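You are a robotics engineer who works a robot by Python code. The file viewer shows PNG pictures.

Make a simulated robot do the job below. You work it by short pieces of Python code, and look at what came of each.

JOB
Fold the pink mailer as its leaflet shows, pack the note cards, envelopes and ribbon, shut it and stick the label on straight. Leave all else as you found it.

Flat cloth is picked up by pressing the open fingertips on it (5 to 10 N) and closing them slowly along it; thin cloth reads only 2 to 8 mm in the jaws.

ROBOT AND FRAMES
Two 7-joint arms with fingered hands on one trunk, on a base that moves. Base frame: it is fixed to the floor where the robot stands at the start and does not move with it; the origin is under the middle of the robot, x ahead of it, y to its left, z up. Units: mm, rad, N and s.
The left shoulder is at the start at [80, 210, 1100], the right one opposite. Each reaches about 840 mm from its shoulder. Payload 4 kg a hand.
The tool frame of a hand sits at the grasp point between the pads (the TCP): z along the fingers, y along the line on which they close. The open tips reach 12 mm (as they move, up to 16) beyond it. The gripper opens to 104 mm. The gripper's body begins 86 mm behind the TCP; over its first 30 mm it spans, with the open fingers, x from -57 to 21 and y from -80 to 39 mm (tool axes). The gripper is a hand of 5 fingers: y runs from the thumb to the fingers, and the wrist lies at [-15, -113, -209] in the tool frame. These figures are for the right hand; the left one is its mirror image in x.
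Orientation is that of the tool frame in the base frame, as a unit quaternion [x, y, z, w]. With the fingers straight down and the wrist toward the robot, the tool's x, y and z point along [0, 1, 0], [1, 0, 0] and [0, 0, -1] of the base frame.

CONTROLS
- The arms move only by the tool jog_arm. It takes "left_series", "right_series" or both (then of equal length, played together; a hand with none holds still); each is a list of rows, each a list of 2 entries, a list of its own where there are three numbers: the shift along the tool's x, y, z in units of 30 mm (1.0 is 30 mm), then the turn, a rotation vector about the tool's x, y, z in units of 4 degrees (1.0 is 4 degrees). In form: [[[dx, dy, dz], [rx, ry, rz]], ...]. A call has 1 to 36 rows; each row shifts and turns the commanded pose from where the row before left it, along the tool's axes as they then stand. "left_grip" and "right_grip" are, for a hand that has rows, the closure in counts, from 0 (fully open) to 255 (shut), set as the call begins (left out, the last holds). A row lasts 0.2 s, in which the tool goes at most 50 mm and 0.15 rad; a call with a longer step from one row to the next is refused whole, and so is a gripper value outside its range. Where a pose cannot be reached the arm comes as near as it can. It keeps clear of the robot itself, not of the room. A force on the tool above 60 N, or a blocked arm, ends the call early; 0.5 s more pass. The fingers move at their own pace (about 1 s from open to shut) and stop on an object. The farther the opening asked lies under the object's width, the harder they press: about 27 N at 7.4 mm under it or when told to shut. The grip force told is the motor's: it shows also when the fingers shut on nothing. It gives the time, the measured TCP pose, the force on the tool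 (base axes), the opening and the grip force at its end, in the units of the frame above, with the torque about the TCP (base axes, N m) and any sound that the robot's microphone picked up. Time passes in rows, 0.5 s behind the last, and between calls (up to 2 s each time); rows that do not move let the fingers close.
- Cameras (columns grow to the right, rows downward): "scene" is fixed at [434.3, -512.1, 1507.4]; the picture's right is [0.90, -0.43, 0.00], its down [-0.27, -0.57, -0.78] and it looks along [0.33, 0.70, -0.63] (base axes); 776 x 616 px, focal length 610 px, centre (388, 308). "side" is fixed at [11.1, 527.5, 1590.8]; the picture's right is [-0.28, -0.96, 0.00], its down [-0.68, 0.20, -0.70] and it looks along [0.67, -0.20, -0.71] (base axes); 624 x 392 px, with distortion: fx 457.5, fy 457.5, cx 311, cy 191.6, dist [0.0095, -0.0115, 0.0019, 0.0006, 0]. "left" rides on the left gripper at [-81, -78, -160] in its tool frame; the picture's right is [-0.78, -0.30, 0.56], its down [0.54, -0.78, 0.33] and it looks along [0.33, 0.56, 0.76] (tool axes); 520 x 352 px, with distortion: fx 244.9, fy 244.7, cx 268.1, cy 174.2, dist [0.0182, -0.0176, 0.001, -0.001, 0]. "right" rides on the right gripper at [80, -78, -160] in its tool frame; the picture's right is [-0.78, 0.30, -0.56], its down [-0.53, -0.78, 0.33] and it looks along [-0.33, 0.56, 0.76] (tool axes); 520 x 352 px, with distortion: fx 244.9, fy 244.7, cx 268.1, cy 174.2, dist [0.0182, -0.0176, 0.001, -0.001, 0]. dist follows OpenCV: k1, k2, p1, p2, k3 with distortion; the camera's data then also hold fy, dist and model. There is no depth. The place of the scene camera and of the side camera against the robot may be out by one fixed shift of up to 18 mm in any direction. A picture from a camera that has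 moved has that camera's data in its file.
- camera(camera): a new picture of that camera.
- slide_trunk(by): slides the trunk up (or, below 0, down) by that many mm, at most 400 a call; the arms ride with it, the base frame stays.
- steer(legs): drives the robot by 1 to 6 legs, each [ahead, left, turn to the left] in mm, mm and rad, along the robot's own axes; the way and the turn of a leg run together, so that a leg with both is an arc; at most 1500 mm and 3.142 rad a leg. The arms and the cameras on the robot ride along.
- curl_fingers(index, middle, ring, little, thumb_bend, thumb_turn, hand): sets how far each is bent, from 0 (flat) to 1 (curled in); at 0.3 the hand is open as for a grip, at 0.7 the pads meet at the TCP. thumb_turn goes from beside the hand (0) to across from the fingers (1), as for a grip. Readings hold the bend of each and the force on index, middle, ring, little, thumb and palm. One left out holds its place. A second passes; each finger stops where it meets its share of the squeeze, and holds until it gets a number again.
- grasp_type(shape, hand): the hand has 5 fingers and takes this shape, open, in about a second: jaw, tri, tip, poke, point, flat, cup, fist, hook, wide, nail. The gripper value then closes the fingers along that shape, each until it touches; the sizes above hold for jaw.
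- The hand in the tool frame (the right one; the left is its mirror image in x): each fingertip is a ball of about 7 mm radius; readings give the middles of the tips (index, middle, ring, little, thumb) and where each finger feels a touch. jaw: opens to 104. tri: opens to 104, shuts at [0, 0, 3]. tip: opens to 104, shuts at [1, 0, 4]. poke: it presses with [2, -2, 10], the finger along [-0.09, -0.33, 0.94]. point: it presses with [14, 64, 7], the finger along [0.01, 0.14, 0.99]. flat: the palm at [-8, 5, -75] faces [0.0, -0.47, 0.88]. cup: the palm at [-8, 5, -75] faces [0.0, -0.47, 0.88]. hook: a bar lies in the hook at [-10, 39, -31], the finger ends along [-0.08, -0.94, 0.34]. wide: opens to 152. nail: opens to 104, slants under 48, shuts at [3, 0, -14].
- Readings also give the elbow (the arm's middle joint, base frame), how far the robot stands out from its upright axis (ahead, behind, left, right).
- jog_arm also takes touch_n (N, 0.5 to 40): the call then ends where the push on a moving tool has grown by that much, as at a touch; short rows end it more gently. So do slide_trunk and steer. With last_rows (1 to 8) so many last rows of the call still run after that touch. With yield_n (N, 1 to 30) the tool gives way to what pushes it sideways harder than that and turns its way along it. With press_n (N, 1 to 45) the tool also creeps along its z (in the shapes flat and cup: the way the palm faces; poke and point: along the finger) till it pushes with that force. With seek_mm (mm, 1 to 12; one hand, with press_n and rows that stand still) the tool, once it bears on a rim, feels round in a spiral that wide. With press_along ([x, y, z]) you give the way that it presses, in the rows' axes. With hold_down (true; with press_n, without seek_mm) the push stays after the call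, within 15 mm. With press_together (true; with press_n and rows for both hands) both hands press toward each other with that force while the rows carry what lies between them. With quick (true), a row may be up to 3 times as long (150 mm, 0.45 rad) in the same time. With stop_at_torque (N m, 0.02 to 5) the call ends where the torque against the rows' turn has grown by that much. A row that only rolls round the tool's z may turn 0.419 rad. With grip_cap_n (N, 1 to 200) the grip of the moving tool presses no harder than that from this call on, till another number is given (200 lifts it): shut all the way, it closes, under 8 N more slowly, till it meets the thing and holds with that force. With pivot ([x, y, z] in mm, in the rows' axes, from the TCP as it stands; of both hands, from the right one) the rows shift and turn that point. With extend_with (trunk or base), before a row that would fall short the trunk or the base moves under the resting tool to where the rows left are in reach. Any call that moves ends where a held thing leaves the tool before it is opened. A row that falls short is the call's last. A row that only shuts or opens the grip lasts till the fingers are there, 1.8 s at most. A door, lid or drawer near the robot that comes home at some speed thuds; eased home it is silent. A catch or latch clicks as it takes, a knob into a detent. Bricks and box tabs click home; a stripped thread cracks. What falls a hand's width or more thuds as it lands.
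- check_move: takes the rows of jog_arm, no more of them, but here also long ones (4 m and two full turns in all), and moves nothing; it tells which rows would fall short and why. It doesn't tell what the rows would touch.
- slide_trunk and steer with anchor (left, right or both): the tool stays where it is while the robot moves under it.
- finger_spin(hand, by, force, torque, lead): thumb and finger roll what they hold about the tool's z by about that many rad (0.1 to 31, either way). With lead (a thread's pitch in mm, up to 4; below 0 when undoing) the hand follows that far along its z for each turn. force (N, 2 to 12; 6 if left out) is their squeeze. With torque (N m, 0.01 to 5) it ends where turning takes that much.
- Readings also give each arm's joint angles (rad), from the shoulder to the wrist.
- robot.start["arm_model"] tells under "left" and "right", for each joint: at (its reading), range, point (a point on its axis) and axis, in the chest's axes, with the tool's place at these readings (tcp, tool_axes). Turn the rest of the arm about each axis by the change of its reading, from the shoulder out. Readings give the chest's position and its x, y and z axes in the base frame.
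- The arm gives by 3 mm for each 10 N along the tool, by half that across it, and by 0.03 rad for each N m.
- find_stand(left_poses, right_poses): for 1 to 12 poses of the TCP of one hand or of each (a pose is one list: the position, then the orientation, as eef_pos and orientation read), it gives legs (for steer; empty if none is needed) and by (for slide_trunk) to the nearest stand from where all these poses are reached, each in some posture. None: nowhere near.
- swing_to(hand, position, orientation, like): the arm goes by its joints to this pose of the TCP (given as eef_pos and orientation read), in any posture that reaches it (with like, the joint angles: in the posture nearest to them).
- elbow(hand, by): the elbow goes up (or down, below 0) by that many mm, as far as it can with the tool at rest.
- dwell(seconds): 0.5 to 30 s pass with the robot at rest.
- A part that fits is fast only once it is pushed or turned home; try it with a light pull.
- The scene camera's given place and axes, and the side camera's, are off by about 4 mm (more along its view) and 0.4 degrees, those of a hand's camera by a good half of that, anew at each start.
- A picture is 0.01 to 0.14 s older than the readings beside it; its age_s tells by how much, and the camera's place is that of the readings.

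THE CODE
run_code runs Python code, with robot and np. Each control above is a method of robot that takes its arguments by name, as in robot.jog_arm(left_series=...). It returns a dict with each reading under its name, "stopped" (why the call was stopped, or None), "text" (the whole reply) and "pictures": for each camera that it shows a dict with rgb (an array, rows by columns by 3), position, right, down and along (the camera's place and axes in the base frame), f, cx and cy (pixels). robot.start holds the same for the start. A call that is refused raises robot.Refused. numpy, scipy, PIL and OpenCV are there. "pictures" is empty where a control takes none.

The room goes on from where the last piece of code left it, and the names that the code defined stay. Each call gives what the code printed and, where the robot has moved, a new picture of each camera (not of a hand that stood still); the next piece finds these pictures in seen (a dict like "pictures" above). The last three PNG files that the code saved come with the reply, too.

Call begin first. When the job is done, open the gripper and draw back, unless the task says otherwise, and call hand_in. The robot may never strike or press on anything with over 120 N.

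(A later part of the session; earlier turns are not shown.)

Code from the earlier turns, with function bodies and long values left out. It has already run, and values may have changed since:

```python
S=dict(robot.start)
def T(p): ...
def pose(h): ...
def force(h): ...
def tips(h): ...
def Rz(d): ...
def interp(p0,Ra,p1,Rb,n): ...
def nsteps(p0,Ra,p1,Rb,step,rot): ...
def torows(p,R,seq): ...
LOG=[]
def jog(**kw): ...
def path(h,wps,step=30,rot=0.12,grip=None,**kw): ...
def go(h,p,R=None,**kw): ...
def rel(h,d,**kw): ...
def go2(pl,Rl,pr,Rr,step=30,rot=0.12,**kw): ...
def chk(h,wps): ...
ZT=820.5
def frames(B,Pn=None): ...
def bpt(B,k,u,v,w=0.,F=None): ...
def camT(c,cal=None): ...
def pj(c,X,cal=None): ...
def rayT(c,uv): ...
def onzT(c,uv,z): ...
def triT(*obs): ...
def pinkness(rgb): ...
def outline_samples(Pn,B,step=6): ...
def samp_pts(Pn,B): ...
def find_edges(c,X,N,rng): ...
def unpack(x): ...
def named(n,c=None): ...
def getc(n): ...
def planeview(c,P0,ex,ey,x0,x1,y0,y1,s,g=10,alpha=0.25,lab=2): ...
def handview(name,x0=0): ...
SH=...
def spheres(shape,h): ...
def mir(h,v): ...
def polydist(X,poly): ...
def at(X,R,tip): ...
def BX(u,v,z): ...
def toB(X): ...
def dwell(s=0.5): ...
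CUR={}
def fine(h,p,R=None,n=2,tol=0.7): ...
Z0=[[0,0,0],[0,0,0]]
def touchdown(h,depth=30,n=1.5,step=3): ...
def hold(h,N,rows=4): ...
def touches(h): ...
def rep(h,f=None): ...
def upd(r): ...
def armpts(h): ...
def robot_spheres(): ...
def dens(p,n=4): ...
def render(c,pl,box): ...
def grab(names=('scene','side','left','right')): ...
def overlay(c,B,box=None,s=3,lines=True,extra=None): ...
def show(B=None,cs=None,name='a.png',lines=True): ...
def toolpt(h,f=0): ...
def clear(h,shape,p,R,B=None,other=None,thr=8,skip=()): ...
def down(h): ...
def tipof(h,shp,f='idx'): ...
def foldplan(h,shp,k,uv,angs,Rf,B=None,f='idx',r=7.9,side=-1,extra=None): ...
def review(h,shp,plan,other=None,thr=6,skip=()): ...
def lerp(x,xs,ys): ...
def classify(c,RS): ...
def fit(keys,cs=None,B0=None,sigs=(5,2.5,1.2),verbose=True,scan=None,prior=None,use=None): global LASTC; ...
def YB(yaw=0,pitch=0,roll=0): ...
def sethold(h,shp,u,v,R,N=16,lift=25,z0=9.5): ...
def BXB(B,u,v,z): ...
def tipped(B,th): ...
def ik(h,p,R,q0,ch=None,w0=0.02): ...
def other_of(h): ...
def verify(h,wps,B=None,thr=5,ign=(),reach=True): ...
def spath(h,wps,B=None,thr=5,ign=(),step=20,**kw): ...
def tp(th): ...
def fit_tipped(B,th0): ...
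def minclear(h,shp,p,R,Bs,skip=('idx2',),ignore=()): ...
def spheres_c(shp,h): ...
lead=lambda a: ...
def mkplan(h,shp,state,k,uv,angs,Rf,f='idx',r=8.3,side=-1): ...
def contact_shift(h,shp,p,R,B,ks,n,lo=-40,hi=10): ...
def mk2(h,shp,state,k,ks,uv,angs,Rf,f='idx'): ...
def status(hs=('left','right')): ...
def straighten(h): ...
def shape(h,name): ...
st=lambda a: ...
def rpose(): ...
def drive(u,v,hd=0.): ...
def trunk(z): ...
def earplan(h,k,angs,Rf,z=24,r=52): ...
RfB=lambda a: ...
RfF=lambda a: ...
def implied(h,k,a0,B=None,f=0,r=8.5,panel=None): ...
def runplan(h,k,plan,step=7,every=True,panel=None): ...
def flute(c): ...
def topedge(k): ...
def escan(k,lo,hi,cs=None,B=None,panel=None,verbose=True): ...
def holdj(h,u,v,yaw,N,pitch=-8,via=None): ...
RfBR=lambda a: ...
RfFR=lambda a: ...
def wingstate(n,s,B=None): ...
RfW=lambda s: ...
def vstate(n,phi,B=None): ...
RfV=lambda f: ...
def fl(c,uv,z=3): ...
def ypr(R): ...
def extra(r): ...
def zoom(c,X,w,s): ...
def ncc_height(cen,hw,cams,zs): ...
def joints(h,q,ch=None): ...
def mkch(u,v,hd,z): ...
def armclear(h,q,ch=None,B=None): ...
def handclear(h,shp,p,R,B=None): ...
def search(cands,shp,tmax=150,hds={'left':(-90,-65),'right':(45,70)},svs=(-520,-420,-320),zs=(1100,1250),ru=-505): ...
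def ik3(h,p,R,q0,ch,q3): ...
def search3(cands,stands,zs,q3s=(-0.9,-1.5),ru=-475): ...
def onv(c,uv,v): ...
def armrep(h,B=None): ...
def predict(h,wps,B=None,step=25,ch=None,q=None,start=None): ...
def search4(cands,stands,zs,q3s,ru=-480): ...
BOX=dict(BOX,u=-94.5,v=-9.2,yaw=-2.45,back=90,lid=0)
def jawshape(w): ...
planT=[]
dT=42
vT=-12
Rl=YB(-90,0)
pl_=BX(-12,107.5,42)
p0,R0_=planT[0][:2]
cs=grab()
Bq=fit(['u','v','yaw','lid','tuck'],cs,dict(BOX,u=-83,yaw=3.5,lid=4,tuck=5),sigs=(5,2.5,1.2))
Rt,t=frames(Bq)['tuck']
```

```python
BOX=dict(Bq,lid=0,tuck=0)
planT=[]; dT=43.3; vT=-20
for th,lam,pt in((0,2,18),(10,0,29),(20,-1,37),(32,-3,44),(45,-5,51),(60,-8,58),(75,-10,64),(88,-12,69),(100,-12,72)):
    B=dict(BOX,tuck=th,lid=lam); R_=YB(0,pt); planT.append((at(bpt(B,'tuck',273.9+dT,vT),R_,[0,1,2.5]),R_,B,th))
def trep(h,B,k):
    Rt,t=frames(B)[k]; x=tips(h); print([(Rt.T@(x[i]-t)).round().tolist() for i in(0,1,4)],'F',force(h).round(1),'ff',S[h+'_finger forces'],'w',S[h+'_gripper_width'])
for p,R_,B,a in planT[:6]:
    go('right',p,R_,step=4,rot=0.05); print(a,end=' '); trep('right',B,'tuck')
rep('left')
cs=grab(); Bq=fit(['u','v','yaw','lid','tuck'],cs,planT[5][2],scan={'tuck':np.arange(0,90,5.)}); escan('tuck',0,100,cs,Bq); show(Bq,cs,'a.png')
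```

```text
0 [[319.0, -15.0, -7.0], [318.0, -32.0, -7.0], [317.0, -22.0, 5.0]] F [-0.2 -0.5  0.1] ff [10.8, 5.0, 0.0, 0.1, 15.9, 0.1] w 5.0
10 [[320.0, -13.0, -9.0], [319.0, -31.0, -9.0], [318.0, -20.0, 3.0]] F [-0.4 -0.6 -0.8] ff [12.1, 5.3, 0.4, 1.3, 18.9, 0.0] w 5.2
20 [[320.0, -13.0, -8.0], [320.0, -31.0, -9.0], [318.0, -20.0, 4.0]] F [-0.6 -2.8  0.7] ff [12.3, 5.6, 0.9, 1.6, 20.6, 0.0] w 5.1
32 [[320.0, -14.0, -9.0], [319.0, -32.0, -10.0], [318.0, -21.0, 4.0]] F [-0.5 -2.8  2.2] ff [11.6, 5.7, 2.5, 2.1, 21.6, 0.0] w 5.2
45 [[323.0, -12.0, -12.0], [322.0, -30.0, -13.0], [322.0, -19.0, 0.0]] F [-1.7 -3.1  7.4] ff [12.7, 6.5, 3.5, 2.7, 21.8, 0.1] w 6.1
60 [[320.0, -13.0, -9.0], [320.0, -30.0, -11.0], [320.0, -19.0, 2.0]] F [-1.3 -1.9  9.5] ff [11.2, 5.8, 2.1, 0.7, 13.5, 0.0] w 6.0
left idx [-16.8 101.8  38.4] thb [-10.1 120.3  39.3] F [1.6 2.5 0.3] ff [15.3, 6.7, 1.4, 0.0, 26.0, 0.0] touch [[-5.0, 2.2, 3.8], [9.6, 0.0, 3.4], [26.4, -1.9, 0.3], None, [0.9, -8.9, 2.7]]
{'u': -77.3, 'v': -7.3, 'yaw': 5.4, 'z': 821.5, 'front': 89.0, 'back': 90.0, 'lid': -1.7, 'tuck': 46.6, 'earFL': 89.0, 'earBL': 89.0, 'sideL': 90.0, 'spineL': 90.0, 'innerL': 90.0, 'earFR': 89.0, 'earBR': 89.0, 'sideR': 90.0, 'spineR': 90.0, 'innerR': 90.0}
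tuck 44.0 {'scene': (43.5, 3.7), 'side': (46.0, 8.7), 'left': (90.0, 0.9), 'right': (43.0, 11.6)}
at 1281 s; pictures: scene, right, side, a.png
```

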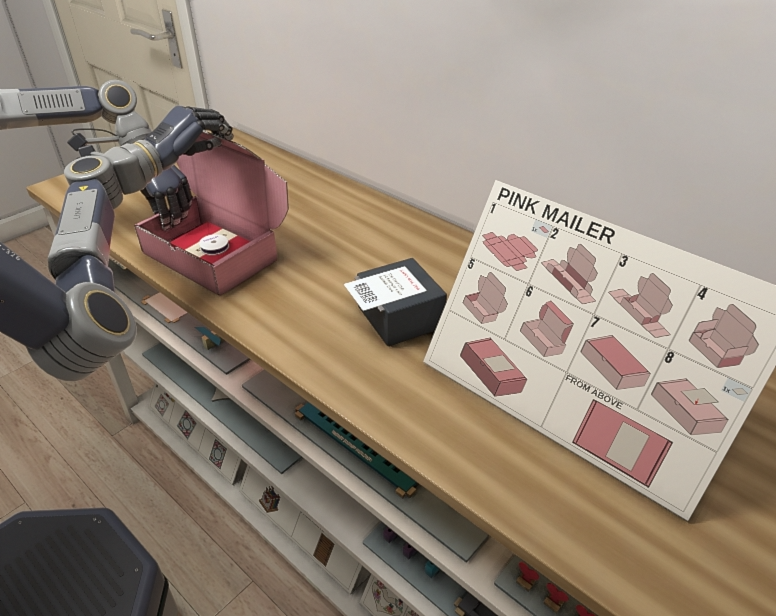

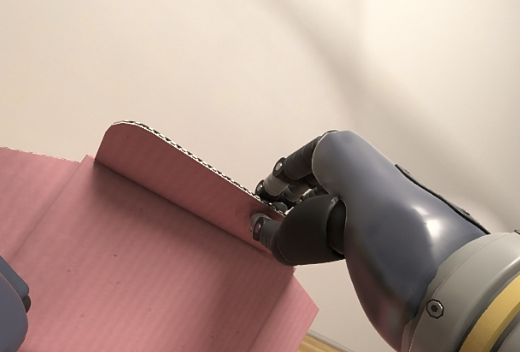

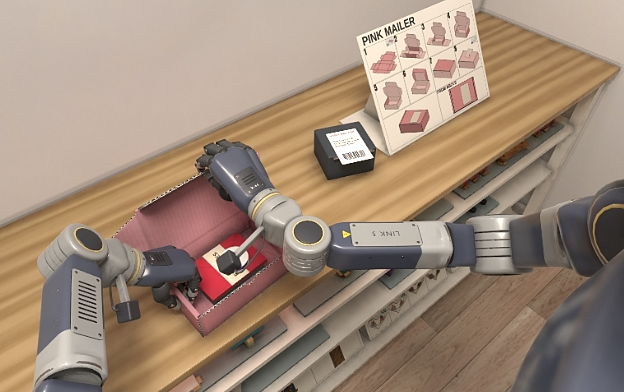

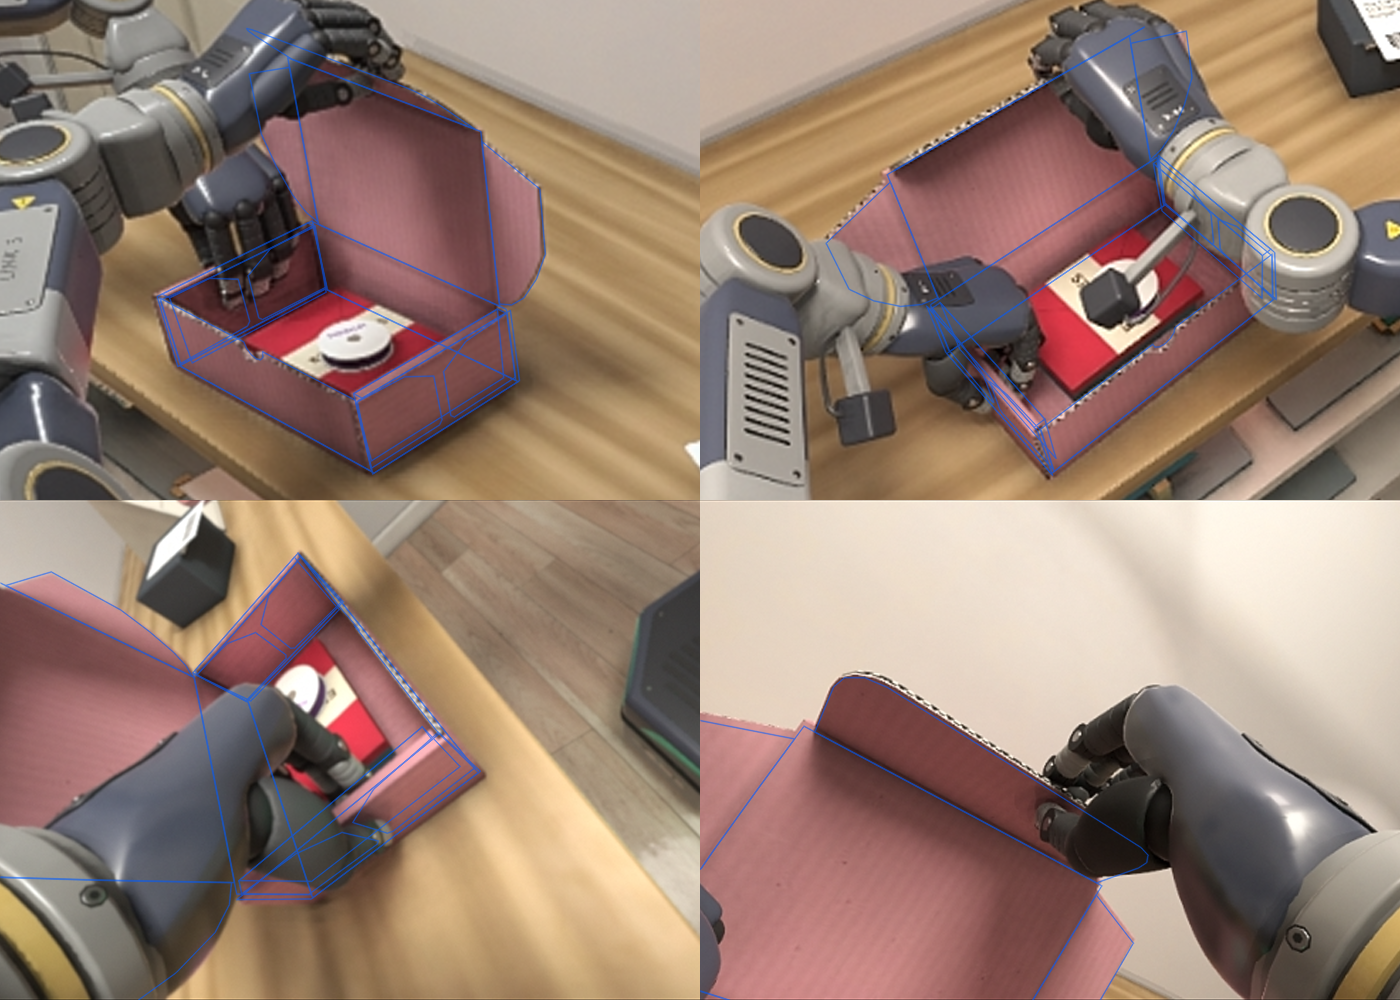

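```python
Bq['tuck']=45; trep('right',Bq,'tuck')
BOX=dict(Bq,lid=0,tuck=0)
Rt,t=frames(Bq)['tuck']; p,Q=pose('right'); x=Rt.T@(p+Q@[0,1,2.5]-t); print(x.round(1))
planT=[]
for th,lam,pt in((55,-5,58),(68,-8,62),(80,-10,66),(92,-12,69),(101,-12,72)):
    B=dict(BOX,tuck=th,lid=lam); R_=YB(0,pt); planT.append((at(bpt(B,'tuck',x[0],x[1],x[2]),R_,[0,1,2.5]),R_,B,th))
review('right','jaw3',planT,other_of('right'),thr=12)
for p,R_,B,a in planT:
    go('right',p,R_,step=4,rot=0.05); print(a,end=' '); trep('right',B,'tuck')
rep('left')
cs=grab(); Bq=fit(['u','v','yaw','lid','tuck'],cs,planT[-1][2],scan={'tuck':np.arange(50,130,5.)}); escan('tuck',50,130,cs,Bq); show(Bq,cs,'a.png')
```

```text
[[314.0, -15.0, -7.0], [315.0, -33.0, -8.0], [313.0, -21.0, 5.0]] F [-1.3 -1.9  9.5] ff [11.2, 5.8, 2.1, 0.7, 13.5, 0.0] w 6.0
[312.2 -21.7   1.7]
55 [ -25.  -24. 1047.] {'tuck': ('lit2', -2.2)}
68 [ -21.  -24. 1040.] {'tuck': ('idx2', -2.1)}
80 [ -19.  -24. 1033.] {'tuck': ('idx2', -2.2)}
92 [ -16.  -23. 1026.] {'tuck': ('idx2', -2.5)}
101 [ -16.  -23. 1019.] {'tuck': ('idx2', -2.9)}
55 [[312.0, -14.0, -8.0], [312.0, -32.0, -8.0], [312.0, -20.0, 4.0]] F [-1.1 -3.5  8.7] ff [11.6, 5.8, 1.6, 0.0, 12.7, 0.0] w 5.9
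68 [[312.0, -15.0, -3.0], [312.0, -33.0, -5.0], [312.0, -22.0, 9.0]] F [-0.4  0.3  8.2] ff [12.3, 5.4, 1.2, 0.0, 12.7, 0.1] w 4.3
80 [[311.0, -16.0, -6.0], [310.0, -33.0, -8.0], [312.0, -22.0, 7.0]] F [ 0.1 -1.4  6.4] ff [12.3, 5.2, 1.0, 0.0, 12.7, 0.0] w 4.3
92 [[310.0, -15.0, -6.0], [309.0, -32.0, -8.0], [313.0, -22.0, 6.0]] F [-0.6 -0.1  6.5] ff [13.4, 5.5, 0.7, 0.0, 13.7, 0.1] w 4.3
101 [[310.0, -15.0, -7.0], [310.0, -33.0, -9.0], [315.0, -22.0, 5.0]] F [-0.8 -1.7  7.1] ff [15.0, 5.5, 0.4, 0.1, 14.0, 0.0] w 4.1
left idx [-19.4 102.6  38.6] thb [-11.3 120.5  40.1] F [ 1.9  1.3 -0.4] ff [16.1, 7.4, 1.9, 0.0, 26.6, 0.0] touch [[-5.0, 1.5, 4.3], [7.4, 0.3, 5.1], [26.4, -1.6, 0.0], None, [0.7, -8.5, 2.0]]
{'u': -76.0, 'v': -8.7, 'yaw': 6.3, 'z': 821.5, 'front': 89.0, 'back': 90.0, 'lid': -10.9, 'tuck': 101.3, 'earFL': 89.0, 'earBL': 89.0, 'sideL': 90.0, 'spineL': 90.0, 'innerL': 90.0, 'earFR': 89.0, 'earBR': 89.0, 'sideR': 90.0, 'spineR': 90.0, 'innerR': 90.0}
tuck 99.0 {'scene': (71.0, 4.1), 'side': (93.0, 7.2), 'left': (100.0, 5.3), 'right': (98.5, 12.4)}
at 1286 s; pictures: scene, right, side, a.png
```

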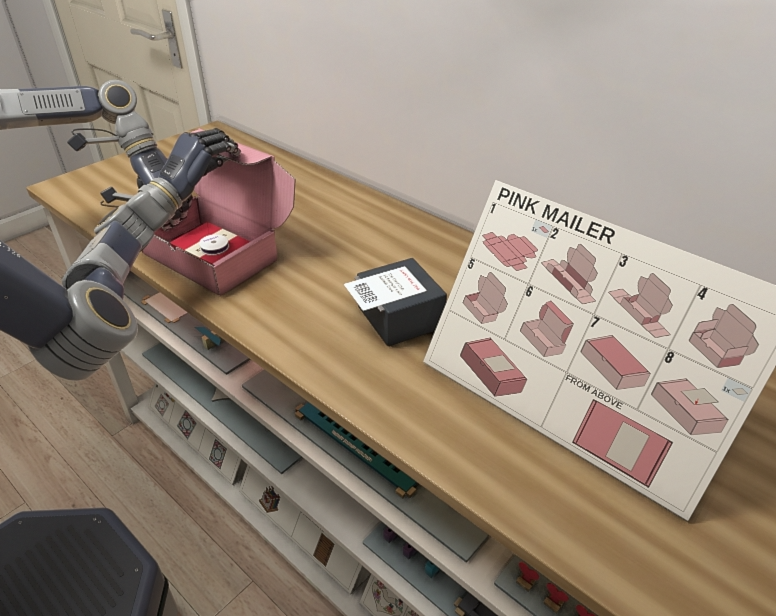

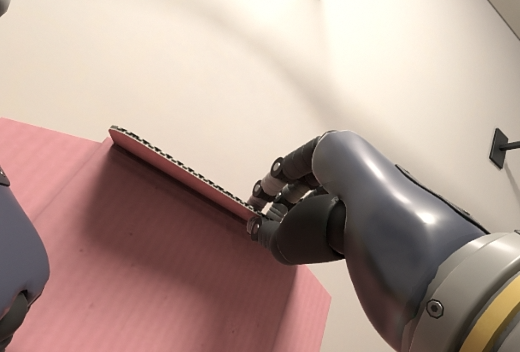

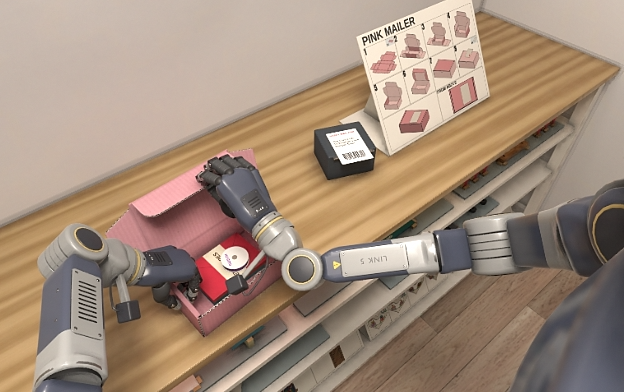

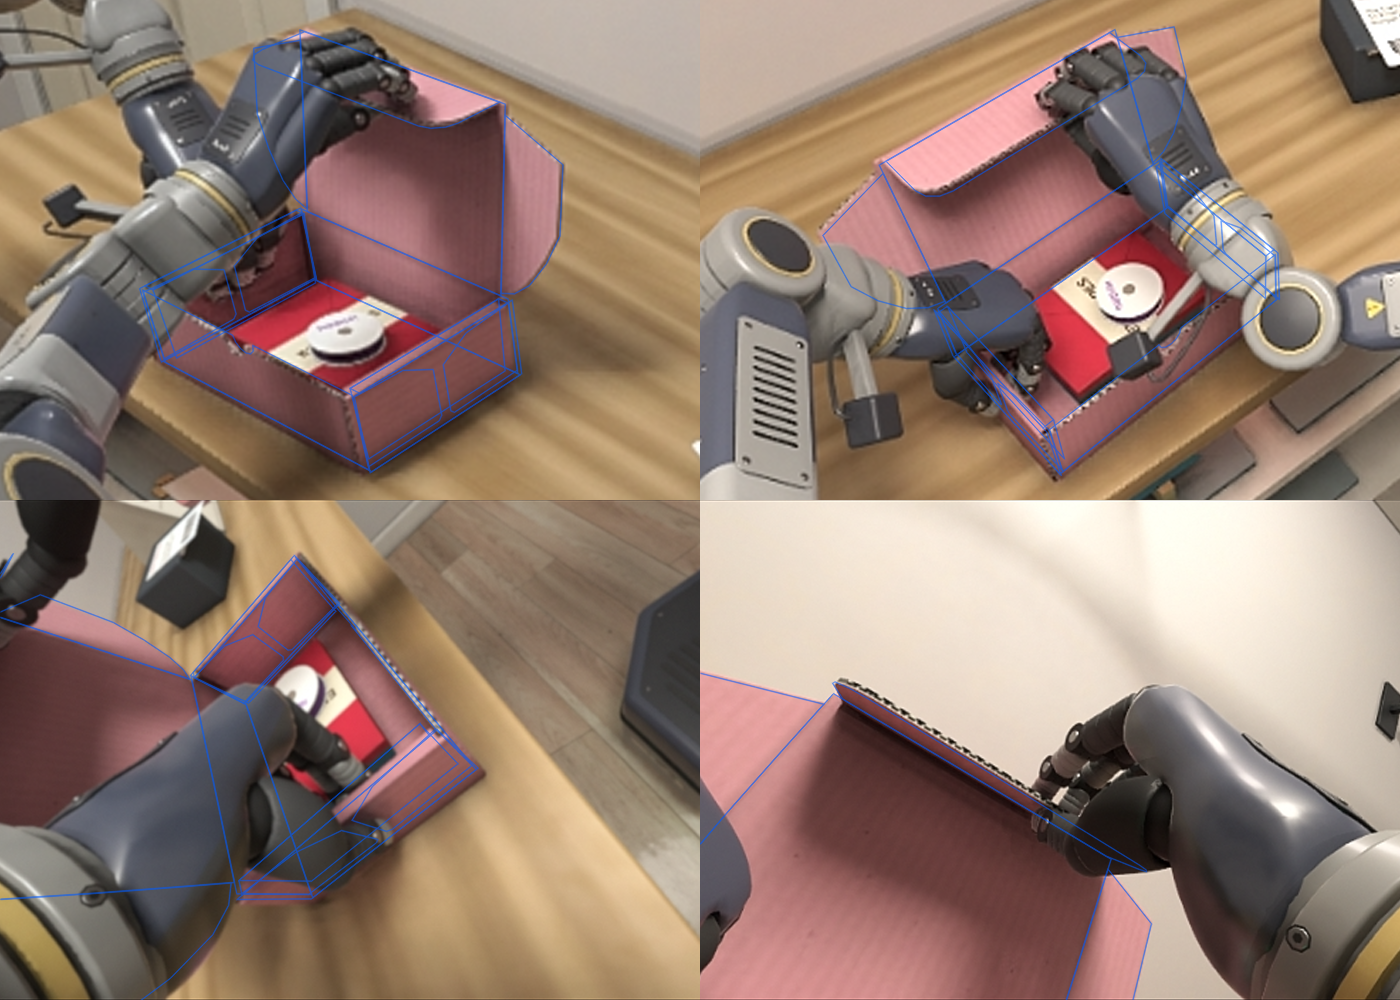

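```python
BOX=dict(Bq,lid=0,tuck=0)
Rt,t=frames(dict(Bq,tuck=100))['tuck']; p,Q=pose('right'); x=Rt.T@(p+Q@[0,1,2.5]-t); print(x.round(1))
for th,lam,pt in((88,-6,70),(78,-2,68)):
    B=dict(BOX,tuck=th,lid=lam); R_=YB(0,pt); go('right',at(bpt(B,'tuck',x[0],x[1],x[2]),R_,[0,1,2.5]),R_,step=4,rot=0.05); print(th,end=' '); trep('right',B,'tuck')
jog(right_series=[Z0]*5,right_grip=160,grip_cap_n=200); CUR['right']='jaw30'; trep('right',B,'tuck')
p,Q=pose('right'); path('right',[(p-Q[:,2]*45,Q),(p-Q[:,2]*110+[0,-60,30],Q)],step=12)
cs=grab(); Bq=fit(['u','v','yaw','lid','tuck'],cs,dict(BOX,tuck=72),scan={'tuck':np.arange(50,100,4.)}); escan('tuck',40,110,cs,Bq); show(Bq,cs,'a.png')
```

```text
[311.7 -21.1   0.3]
88 [[308.0, -14.0, -3.0], [309.0, -30.0, -5.0], [312.0, -21.0, 8.0]] F [-0.6  1.4  4.1] ff [12.6, 4.9, 0.0, 0.0, 13.7, 0.0] w 5.3
78 [[310.0, -16.0, -6.0], [311.0, -32.0, -7.0], [314.0, -22.0, 7.0]] F [-0.7  2.9  1.9] ff [11.7, 4.1, 0.0, 0.1, 13.8, 0.0] w 5.3
[[305.0, -17.0, -23.0], [305.0, -34.0, -23.0], [314.0, -24.0, 29.0]] F [ 0.7  0.6 -0.1] ff [0.1, 0.1, 0.0, 0.1, 0.1, 0.0] w 37.7
{'u': -76.6, 'v': -6.2, 'yaw': 5.8, 'z': 821.5, 'front': 89.0, 'back': 90.0, 'lid': -3.5, 'tuck': 69.0, 'earFL': 89.0, 'earBL': 89.0, 'sideL': 90.0, 'spineL': 90.0, 'innerL': 90.0, 'earFR': 89.0, 'earBR': 89.0, 'sideR': 90.0, 'spineR': 90.0, 'innerR': 90.0}
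tuck 66.0 {'scene': (67.0, 7.3), 'side': (67.0, 12.9), 'left': (92.5, 1.0), 'right': (65.5, 18.2)}
at 1294 s; pictures: scene, right, side, a.png
```

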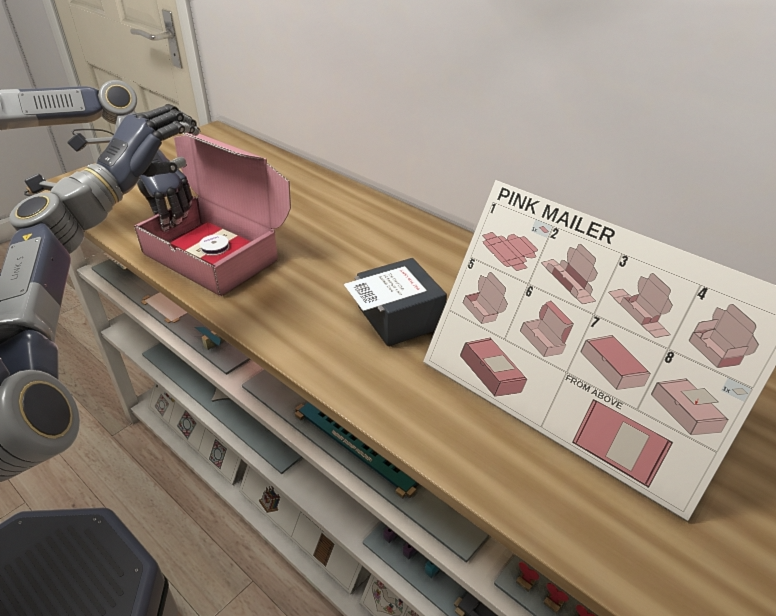

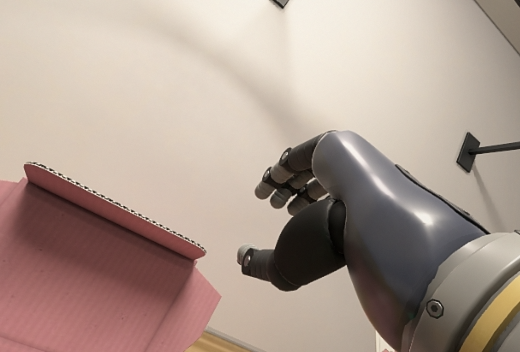

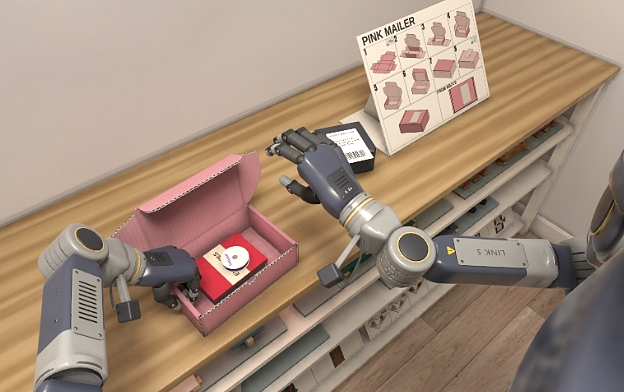

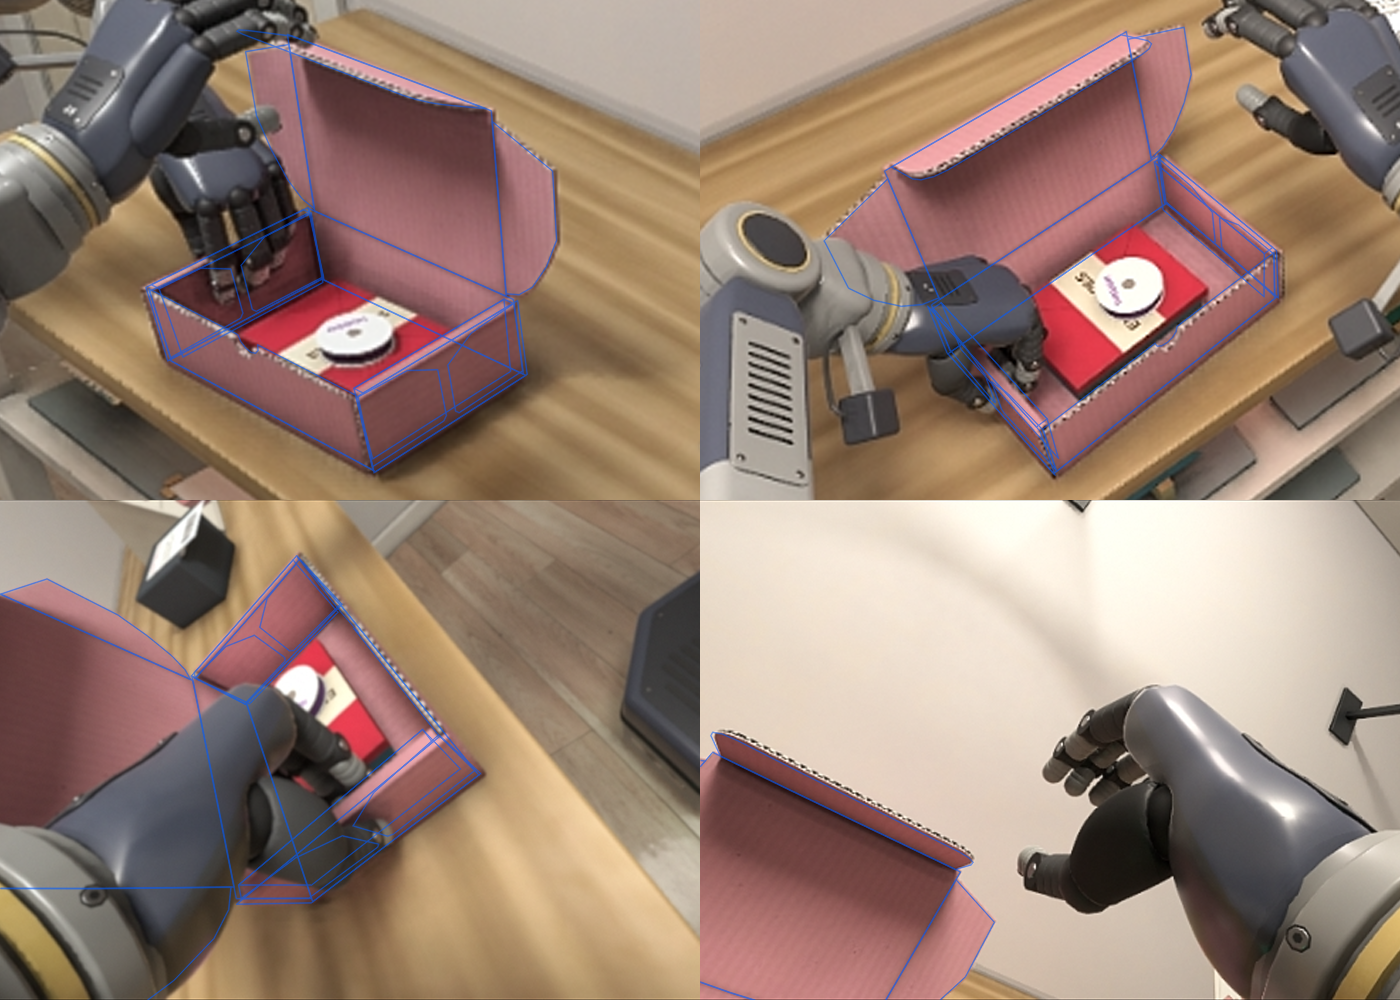

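```python
BOX=dict(Bq,tuck=67)
p,Q=pose('left'); c0=BX(0,0,0); dR=Rz(-BOX['yaw']); c1=np.array([-98,35,ZT])
go('left',c1+dR@(p-c0),dR@Q,step=6,rot=0.03); rep('left')
BOX.update(u=-98,v=35,yaw=0)
jog(left_series=[Z0]*5,left_grip=165); CUR['left']='jaw30'
rel('left',[0,0,55],step=12); go('left',BX(-110,200,190),YB(-60,0),step=25)
cs=grab(); Bq=fit(['u','v','yaw','lid'],cs,BOX); escan('tuck',40,110,cs,Bq); show(Bq,cs,'a.png'); BOX=dict(Bq)
def dustR_(h,psi,eps): return YB(-psi,0,90-eps) if h=='right' else YB(psi,0,-(90-eps))
def dustpose(h,B,psi,eps,s=100,d=38,w=0):
    sg=-1 if h=='right' else 1; R_=dustR_(h,psi,eps)
    return at(bpt(B,'dustR' if sg<0 else 'dustL',135.4+s,sg*(102.5+d),w),R_,[0,1,2.5]),R_
seq=[(0,BOX['lid'],15),(12,-3,26),(25,-3,35),(40,-3,45),(55,-3,53),(70,-3,60),(82,-3,64),(92,-2,66),(92,10,66),(92,20,66),(92,30,66),(92,40,66)]
for th,lam,psi in seq:
    B=dict(BOX,dustL=th,dustR=th,lid=lam); eps=lerp(lam,[0,40],[8,14]); pr,Rr=dustpose('right',B,psi,eps); pl,Rl=dustpose('left',B,psi,eps)
    print(th,lam,pr.round(),clear('right','jaw3',pr,Rr,B,('left','jaw3',pl,Rl),thr=12))
```

```text
left idx [-27.5 147.7  38.9] thb [-16.6 164.   40.1] F [ 0.2 -1.8  2.1] ff [17.2, 6.1, 2.4, 0.0, 24.6, 0.1] touch [[-5.9, 2.0, 4.2], [10.7, -0.9, 4.5], [26.9, -2.4, -0.1], None, [1.1, -8.4, 3.9]]
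{'u': -99.6, 'v': 34.8, 'yaw': -0.9, 'z': 821.5, 'front': 89.0, 'back': 90.0, 'lid': -4.3, 'tuck': 67.0, 'earFL': 89.0, 'earBL': 89.0, 'sideL': 90.0, 'spineL': 90.0, 'innerL': 90.0, 'earFR': 89.0, 'earBR': 89.0, 'sideR': 90.0, 'spineR': 90.0, 'innerR': 90.0}
tuck 65.5 {'scene': (68.5, 5.8), 'side': (64.5, 14.3), 'left': (70.5, 8.7), 'right': (64.5, 18.8)}
0 -4.31165138920747 [ -24. -109.  985.] {'dustR': ('idx2', -0.5)}
12 -3 [ -35. -108.  986.] {'dustR': ('idx2', -0.4)}
25 -3 [ -43. -104.  986.] {'dustR': ('idx2', -0.4)}
40 -3 [-52. -99. 987.] {'dustR': ('idx2', -0.5)}
55 -3 [-58. -91. 987.] {'dustR': ('idx2', -0.7)}
70 -3 [-63. -82. 987.] {'dustR': ('idx2', -1.0)}
82 -3 [-65. -74. 987.] {'dustR': ('idx2', -1.5)}
92 -2 [-67. -67. 987.] {'dustR': ('idx2', -2.2)}
92 10 [-87. -67. 977.] {'dustR': ('idx2', -2.3)}
92 20 [-102.  -66.  967.] {'dustR': ('idx2', -2.4)}
92 30 [-115.  -66.  953.] {'dustR': ('idx2', -2.4)}
92 40 [-125.  -66.  938.] {'dustR': ('idx2', -2.5), 'sideR': ('lit2', 8.8), 'spineR': ('lit2', 8.8)}
at 1302 s; pictures: scene, left, side, a.png
```

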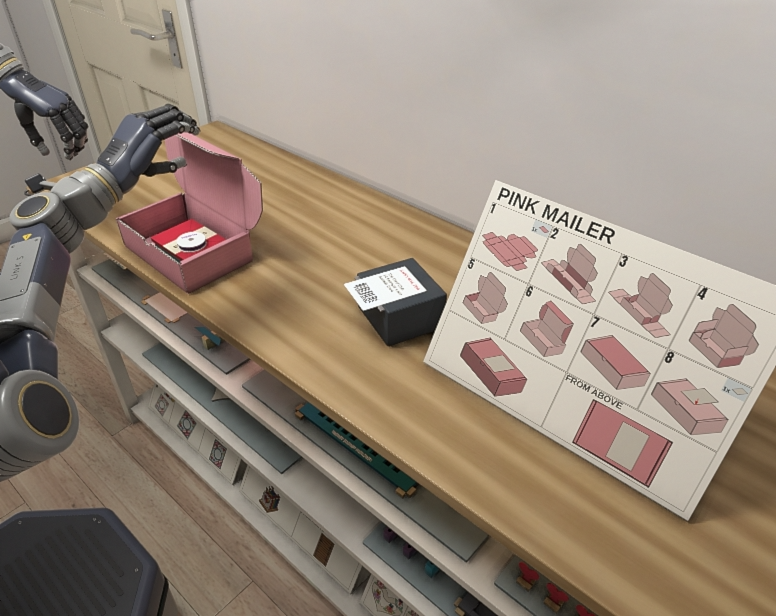

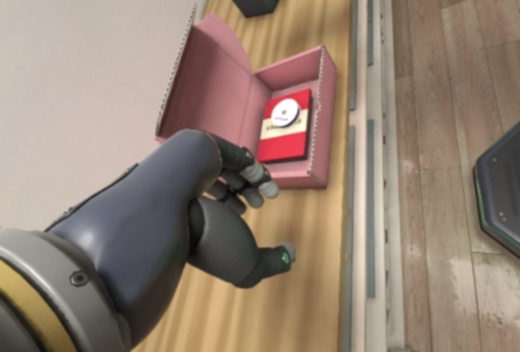

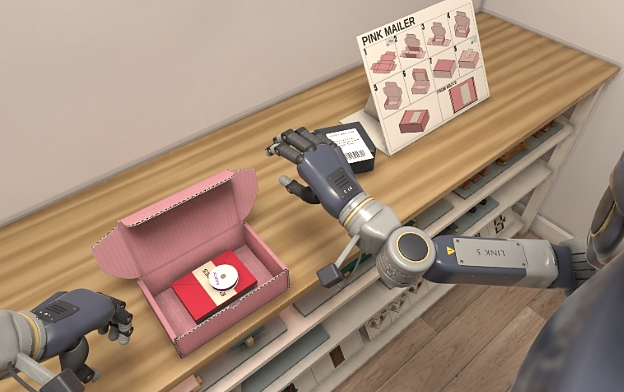

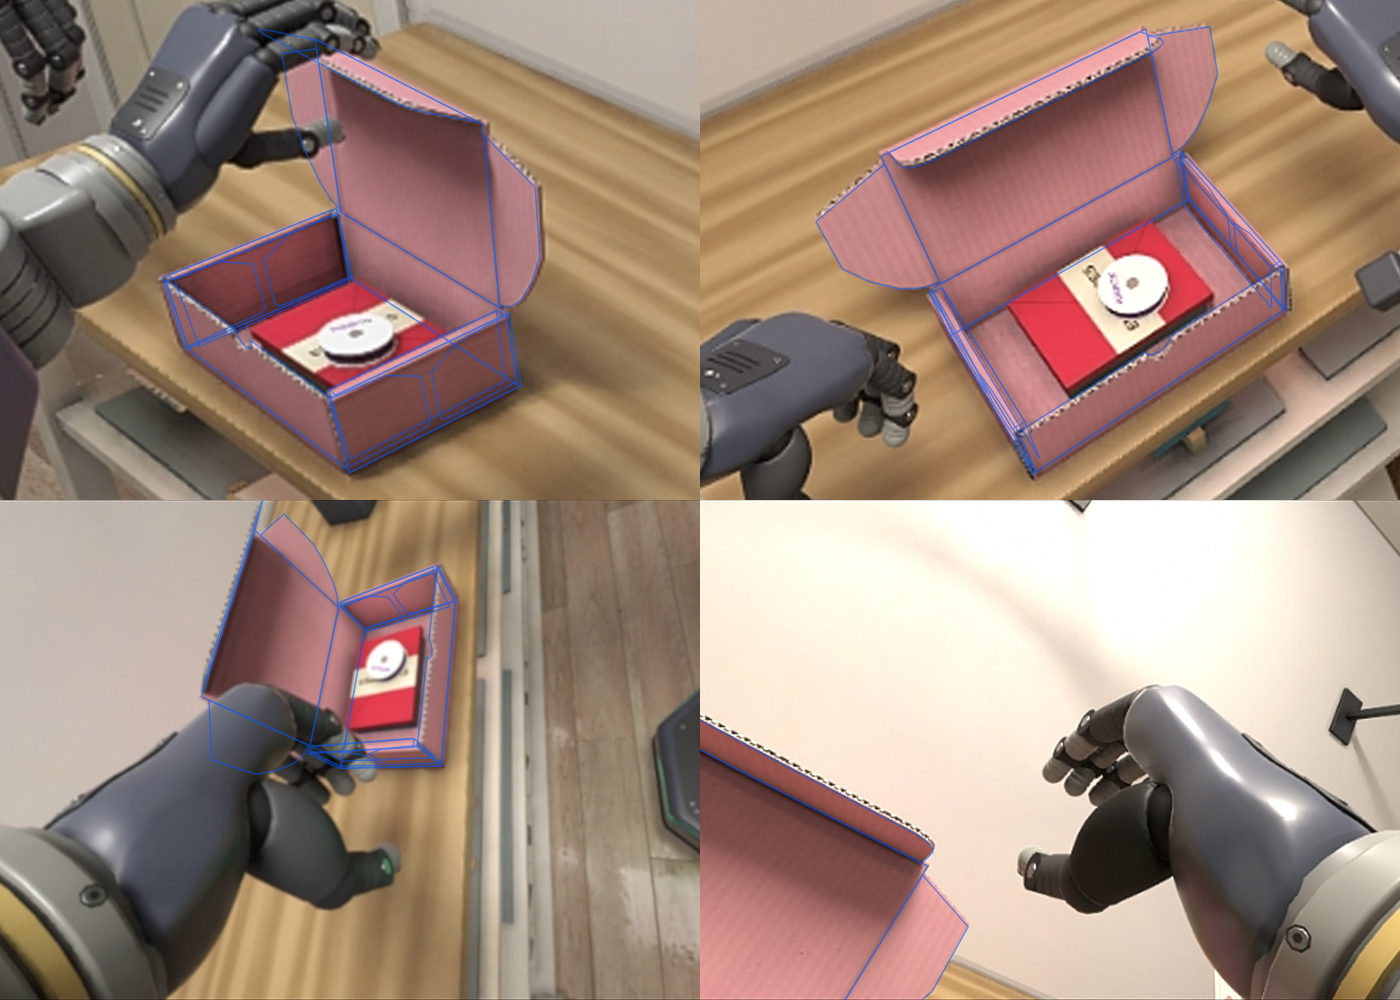

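```python
BOX['tuck']=66
def dplan(seq,s=100,d=38,B0=None):
    out=[]
    for th,lam,psi in seq:
        B=dict(B0 or BOX,dustL=th,dustR=th,lid=lam); eps=lerp(lam,[0,40],[8,14])
        out.append((dustpose('left',B,psi,eps,s,d),dustpose('right',B,psi,eps,s,d),B))
    return out
PD=dplan(seq)
for ru in(-760,-800):
  for z in(1120,1200):
    ch=mkch(ru,35,0,z); q=np.array([0.8,0.7,-0.7,1.2,0.5,-0.8,0.0]); out=[]
    for (pl,Rl),(pr,Rr),B in PD[::2]+[PD[-1]]:
        q,ep,er,mg=ik3('right',pr,Rr,q,ch,-0.7); o,J=armclear('right',q,ch,B); out.append((round(ep),round(mg,2),round(min(o.values()))))
    print(ru,z,out,q.round(2),J[3].round())
spath('right',[([-260,-280,1060],dustR_('right',40,40))],step=25)
spath('left',[([-260,330,1060],dustR_('left',40,40))],step=25)
drive(-770,35,0); trunk(1170); status()
```

```text
-760 1120 [(0, 0.91, 121), (0, 1.21, 136), (0, 0.82, 116), (0, 0.54, 116), (0, 0.55, 130), (0, 0.6, 138), (0, 0.62, 130)] [ 0.14  0.42 -0.7   1.65 -0.77 -1.05  2.39] [-575. -205.  840.]
-760 1200 [(0, 0.74, 121), (0, 1.18, 136), (0, 0.6, 116), (0, 0.31, 116), (0, 0.32, 130), (0, 0.37, 139), (0, 0.38, 130)] [ 0.15  0.31 -0.7   1.48 -0.98 -0.88  2.62] [-608. -201.  909.]
-800 1120 [(0, 0.63, 121), (0, 1.12, 136), (0, 0.75, 116), (0, 0.47, 116), (0, 0.48, 130), (0, 0.55, 139), (0, 0.56, 130)] [ 0.13  0.55 -0.7   1.5  -0.73 -1.01  2.44] [-582. -208.  856.]
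-800 1200 [(0, 0.4, 121), (0, 0.97, 136), (0, 0.48, 116), (0, 0.23, 116), (0, 0.25, 130), (0, 0.32, 139), (0, 0.33, 130)] [ 0.13  0.44 -0.7   1.33 -0.93 -0.86  2.67] [-609. -204.  922.]
robot (array([-768.75,   37.15]), np.float64(0.2318329076675188))
left p [-367.2  380.8  957.5] z [ 0.48 -0.6  -0.64] y [ 0.78  0.63 -0.  ] F [-0.3  0.1 -0.3] ff [0.1, 0.0, 0.1, 0.0, 0.0, 0.1] w 36.6 q [ 1.61  0.15 -0.66  2.16  0.93 -1.55  0.4 ] elbow [-704.  274.  870.]
right p [-366.5 -232.4  956.3] z [ 0.5   0.58 -0.64] y [ 0.76 -0.65 -0.  ] F [-0.8  0.5  0.7] ff [0.1, 0.0, 0.0, 0.0, 0.1, 0.1] w 38.3 q [ 1.86  1.61 -2.12  2.37  0.01 -0.46  2.51] elbow [-789. -455. 1193.]
t 1312.0 stopped None
at 1312 s; pictures: scene, right, left, side
```

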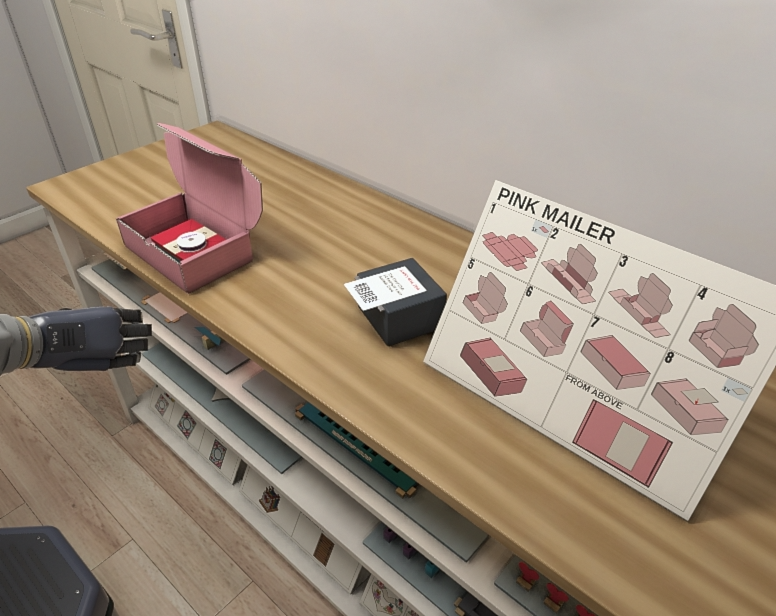

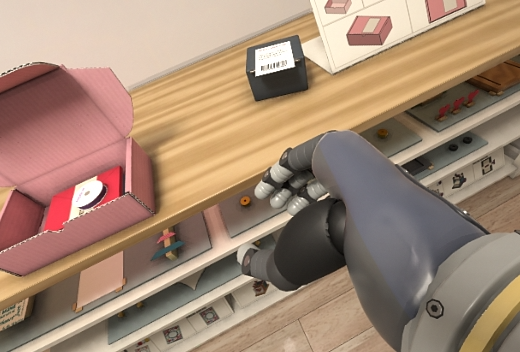

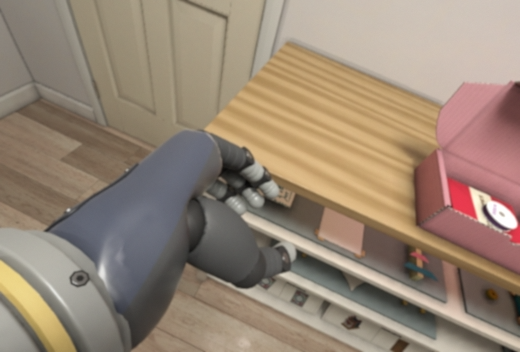

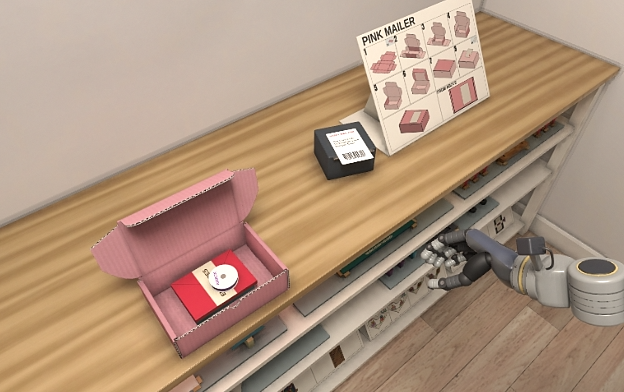

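```python
for i in range(3):
    if S['right_joint angles'][2]>-0.9: break
    r=upd(robot.elbow(hand='right',by=-130)); print(np.round(S['right_joint angles'],2),T(S['right_elbow']).round())
trunk(1130)
(pl,Rl),(pr,Rr),B=PD[0]
al=pl-Rl[:,2]*60; ar=pr-Rr[:,2]*60
jog(left_series=[Z0]*3,right_series=[Z0]*3,left_grip=150,right_grip=150); CUR['left']=CUR['right']='jaw50'
print(verify('left',[(al+[-60,20,20],Rl),(al,Rl),(pl,Rl)],thr=3),verify('right',[(ar+[-60,-20,20],Rr),(ar,Rr),(pr,Rr)],thr=3))
go2(al+[-60,20,20],Rl,ar+[-60,-20,20],Rr,step=25); go2(al,Rl,ar,Rr,step=15); status()
def rows2(plan,step=4,rot=0.05):
    a,A=pose('left'); b,B_=pose('right'); L=[];R_=[]
    for (pl,Rl),(pr,Rr),*_ in plan:
        n=max(nsteps(a,A,pl,Rl,step,rot),nsteps(b,B_,pr,Rr,step,rot))
        L+=torows(a,A,interp(a,A,pl,Rl,n)); R_+=torows(b,B_,interp(b,B_,pr,Rr,n)); a,A,b,B_=pl,Rl,pr,Rr
    return L,R_
L_,R2=rows2(PD,step=200,rot=1); print(robot.check_move(left_series=L_,right_series=R2)['text'][:400])
```

```text
[ 1.86  1.61 -2.13  2.37  0.01 -0.46  2.51] [-787. -458. 1194.]
[ 1.86  1.61 -2.13  2.37  0.01 -0.46  2.51] [-787. -458. 1194.]
[ 1.86  1.61 -2.13  2.37  0.01 -0.46  2.51] [-787. -458. 1194.]
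True True
left p [-35.1 235.5 992.5] z [ 0.24 -0.96 -0.14] y [0.97 0.24 0.  ] F [ 0.7 -1.2 -0.5] ff [0.0, 0.0, 0.0, 0.1, 0.0, 0.1] w 42.1 q [ 0.52  0.95 -0.48  0.85  1.69 -0.87  0.21] elbow [-490.  371.  939.]
right p [ -39.7 -164.   995.8] z [ 0.26  0.95 -0.14] y [ 0.96 -0.27  0.01] F [0.  0.1 0.3] ff [0.1, 0.1, 0.0, 0.0, 0.0, 0.1] w 43.1 q [ 0.79  1.44 -1.83  0.93  0.34  0.52  2.65] elbow [-494. -399. 1096.]
t 1322.0 stopped None
every row is in reach
left fingertips at the last pose, as now bent (base frame): [[464.0, 665.0, 944.0], [460.0, 665.0, 927.0], [452.0, 665.0, 911.0], [437.0, 668.0, 900.0], [459.0, 607.0, 938.0]]
right fingertips at the last pose, as now bent (base frame): [[555.0, 431.0, 941.0], [553.0, 429.0, 924.0], [548.0, 422.0, 910.0], [538.0, 410.0, 898.0], [514.0, 470.0, 935.0]]
at 1322 s; pictures: scene, right, left, side
```

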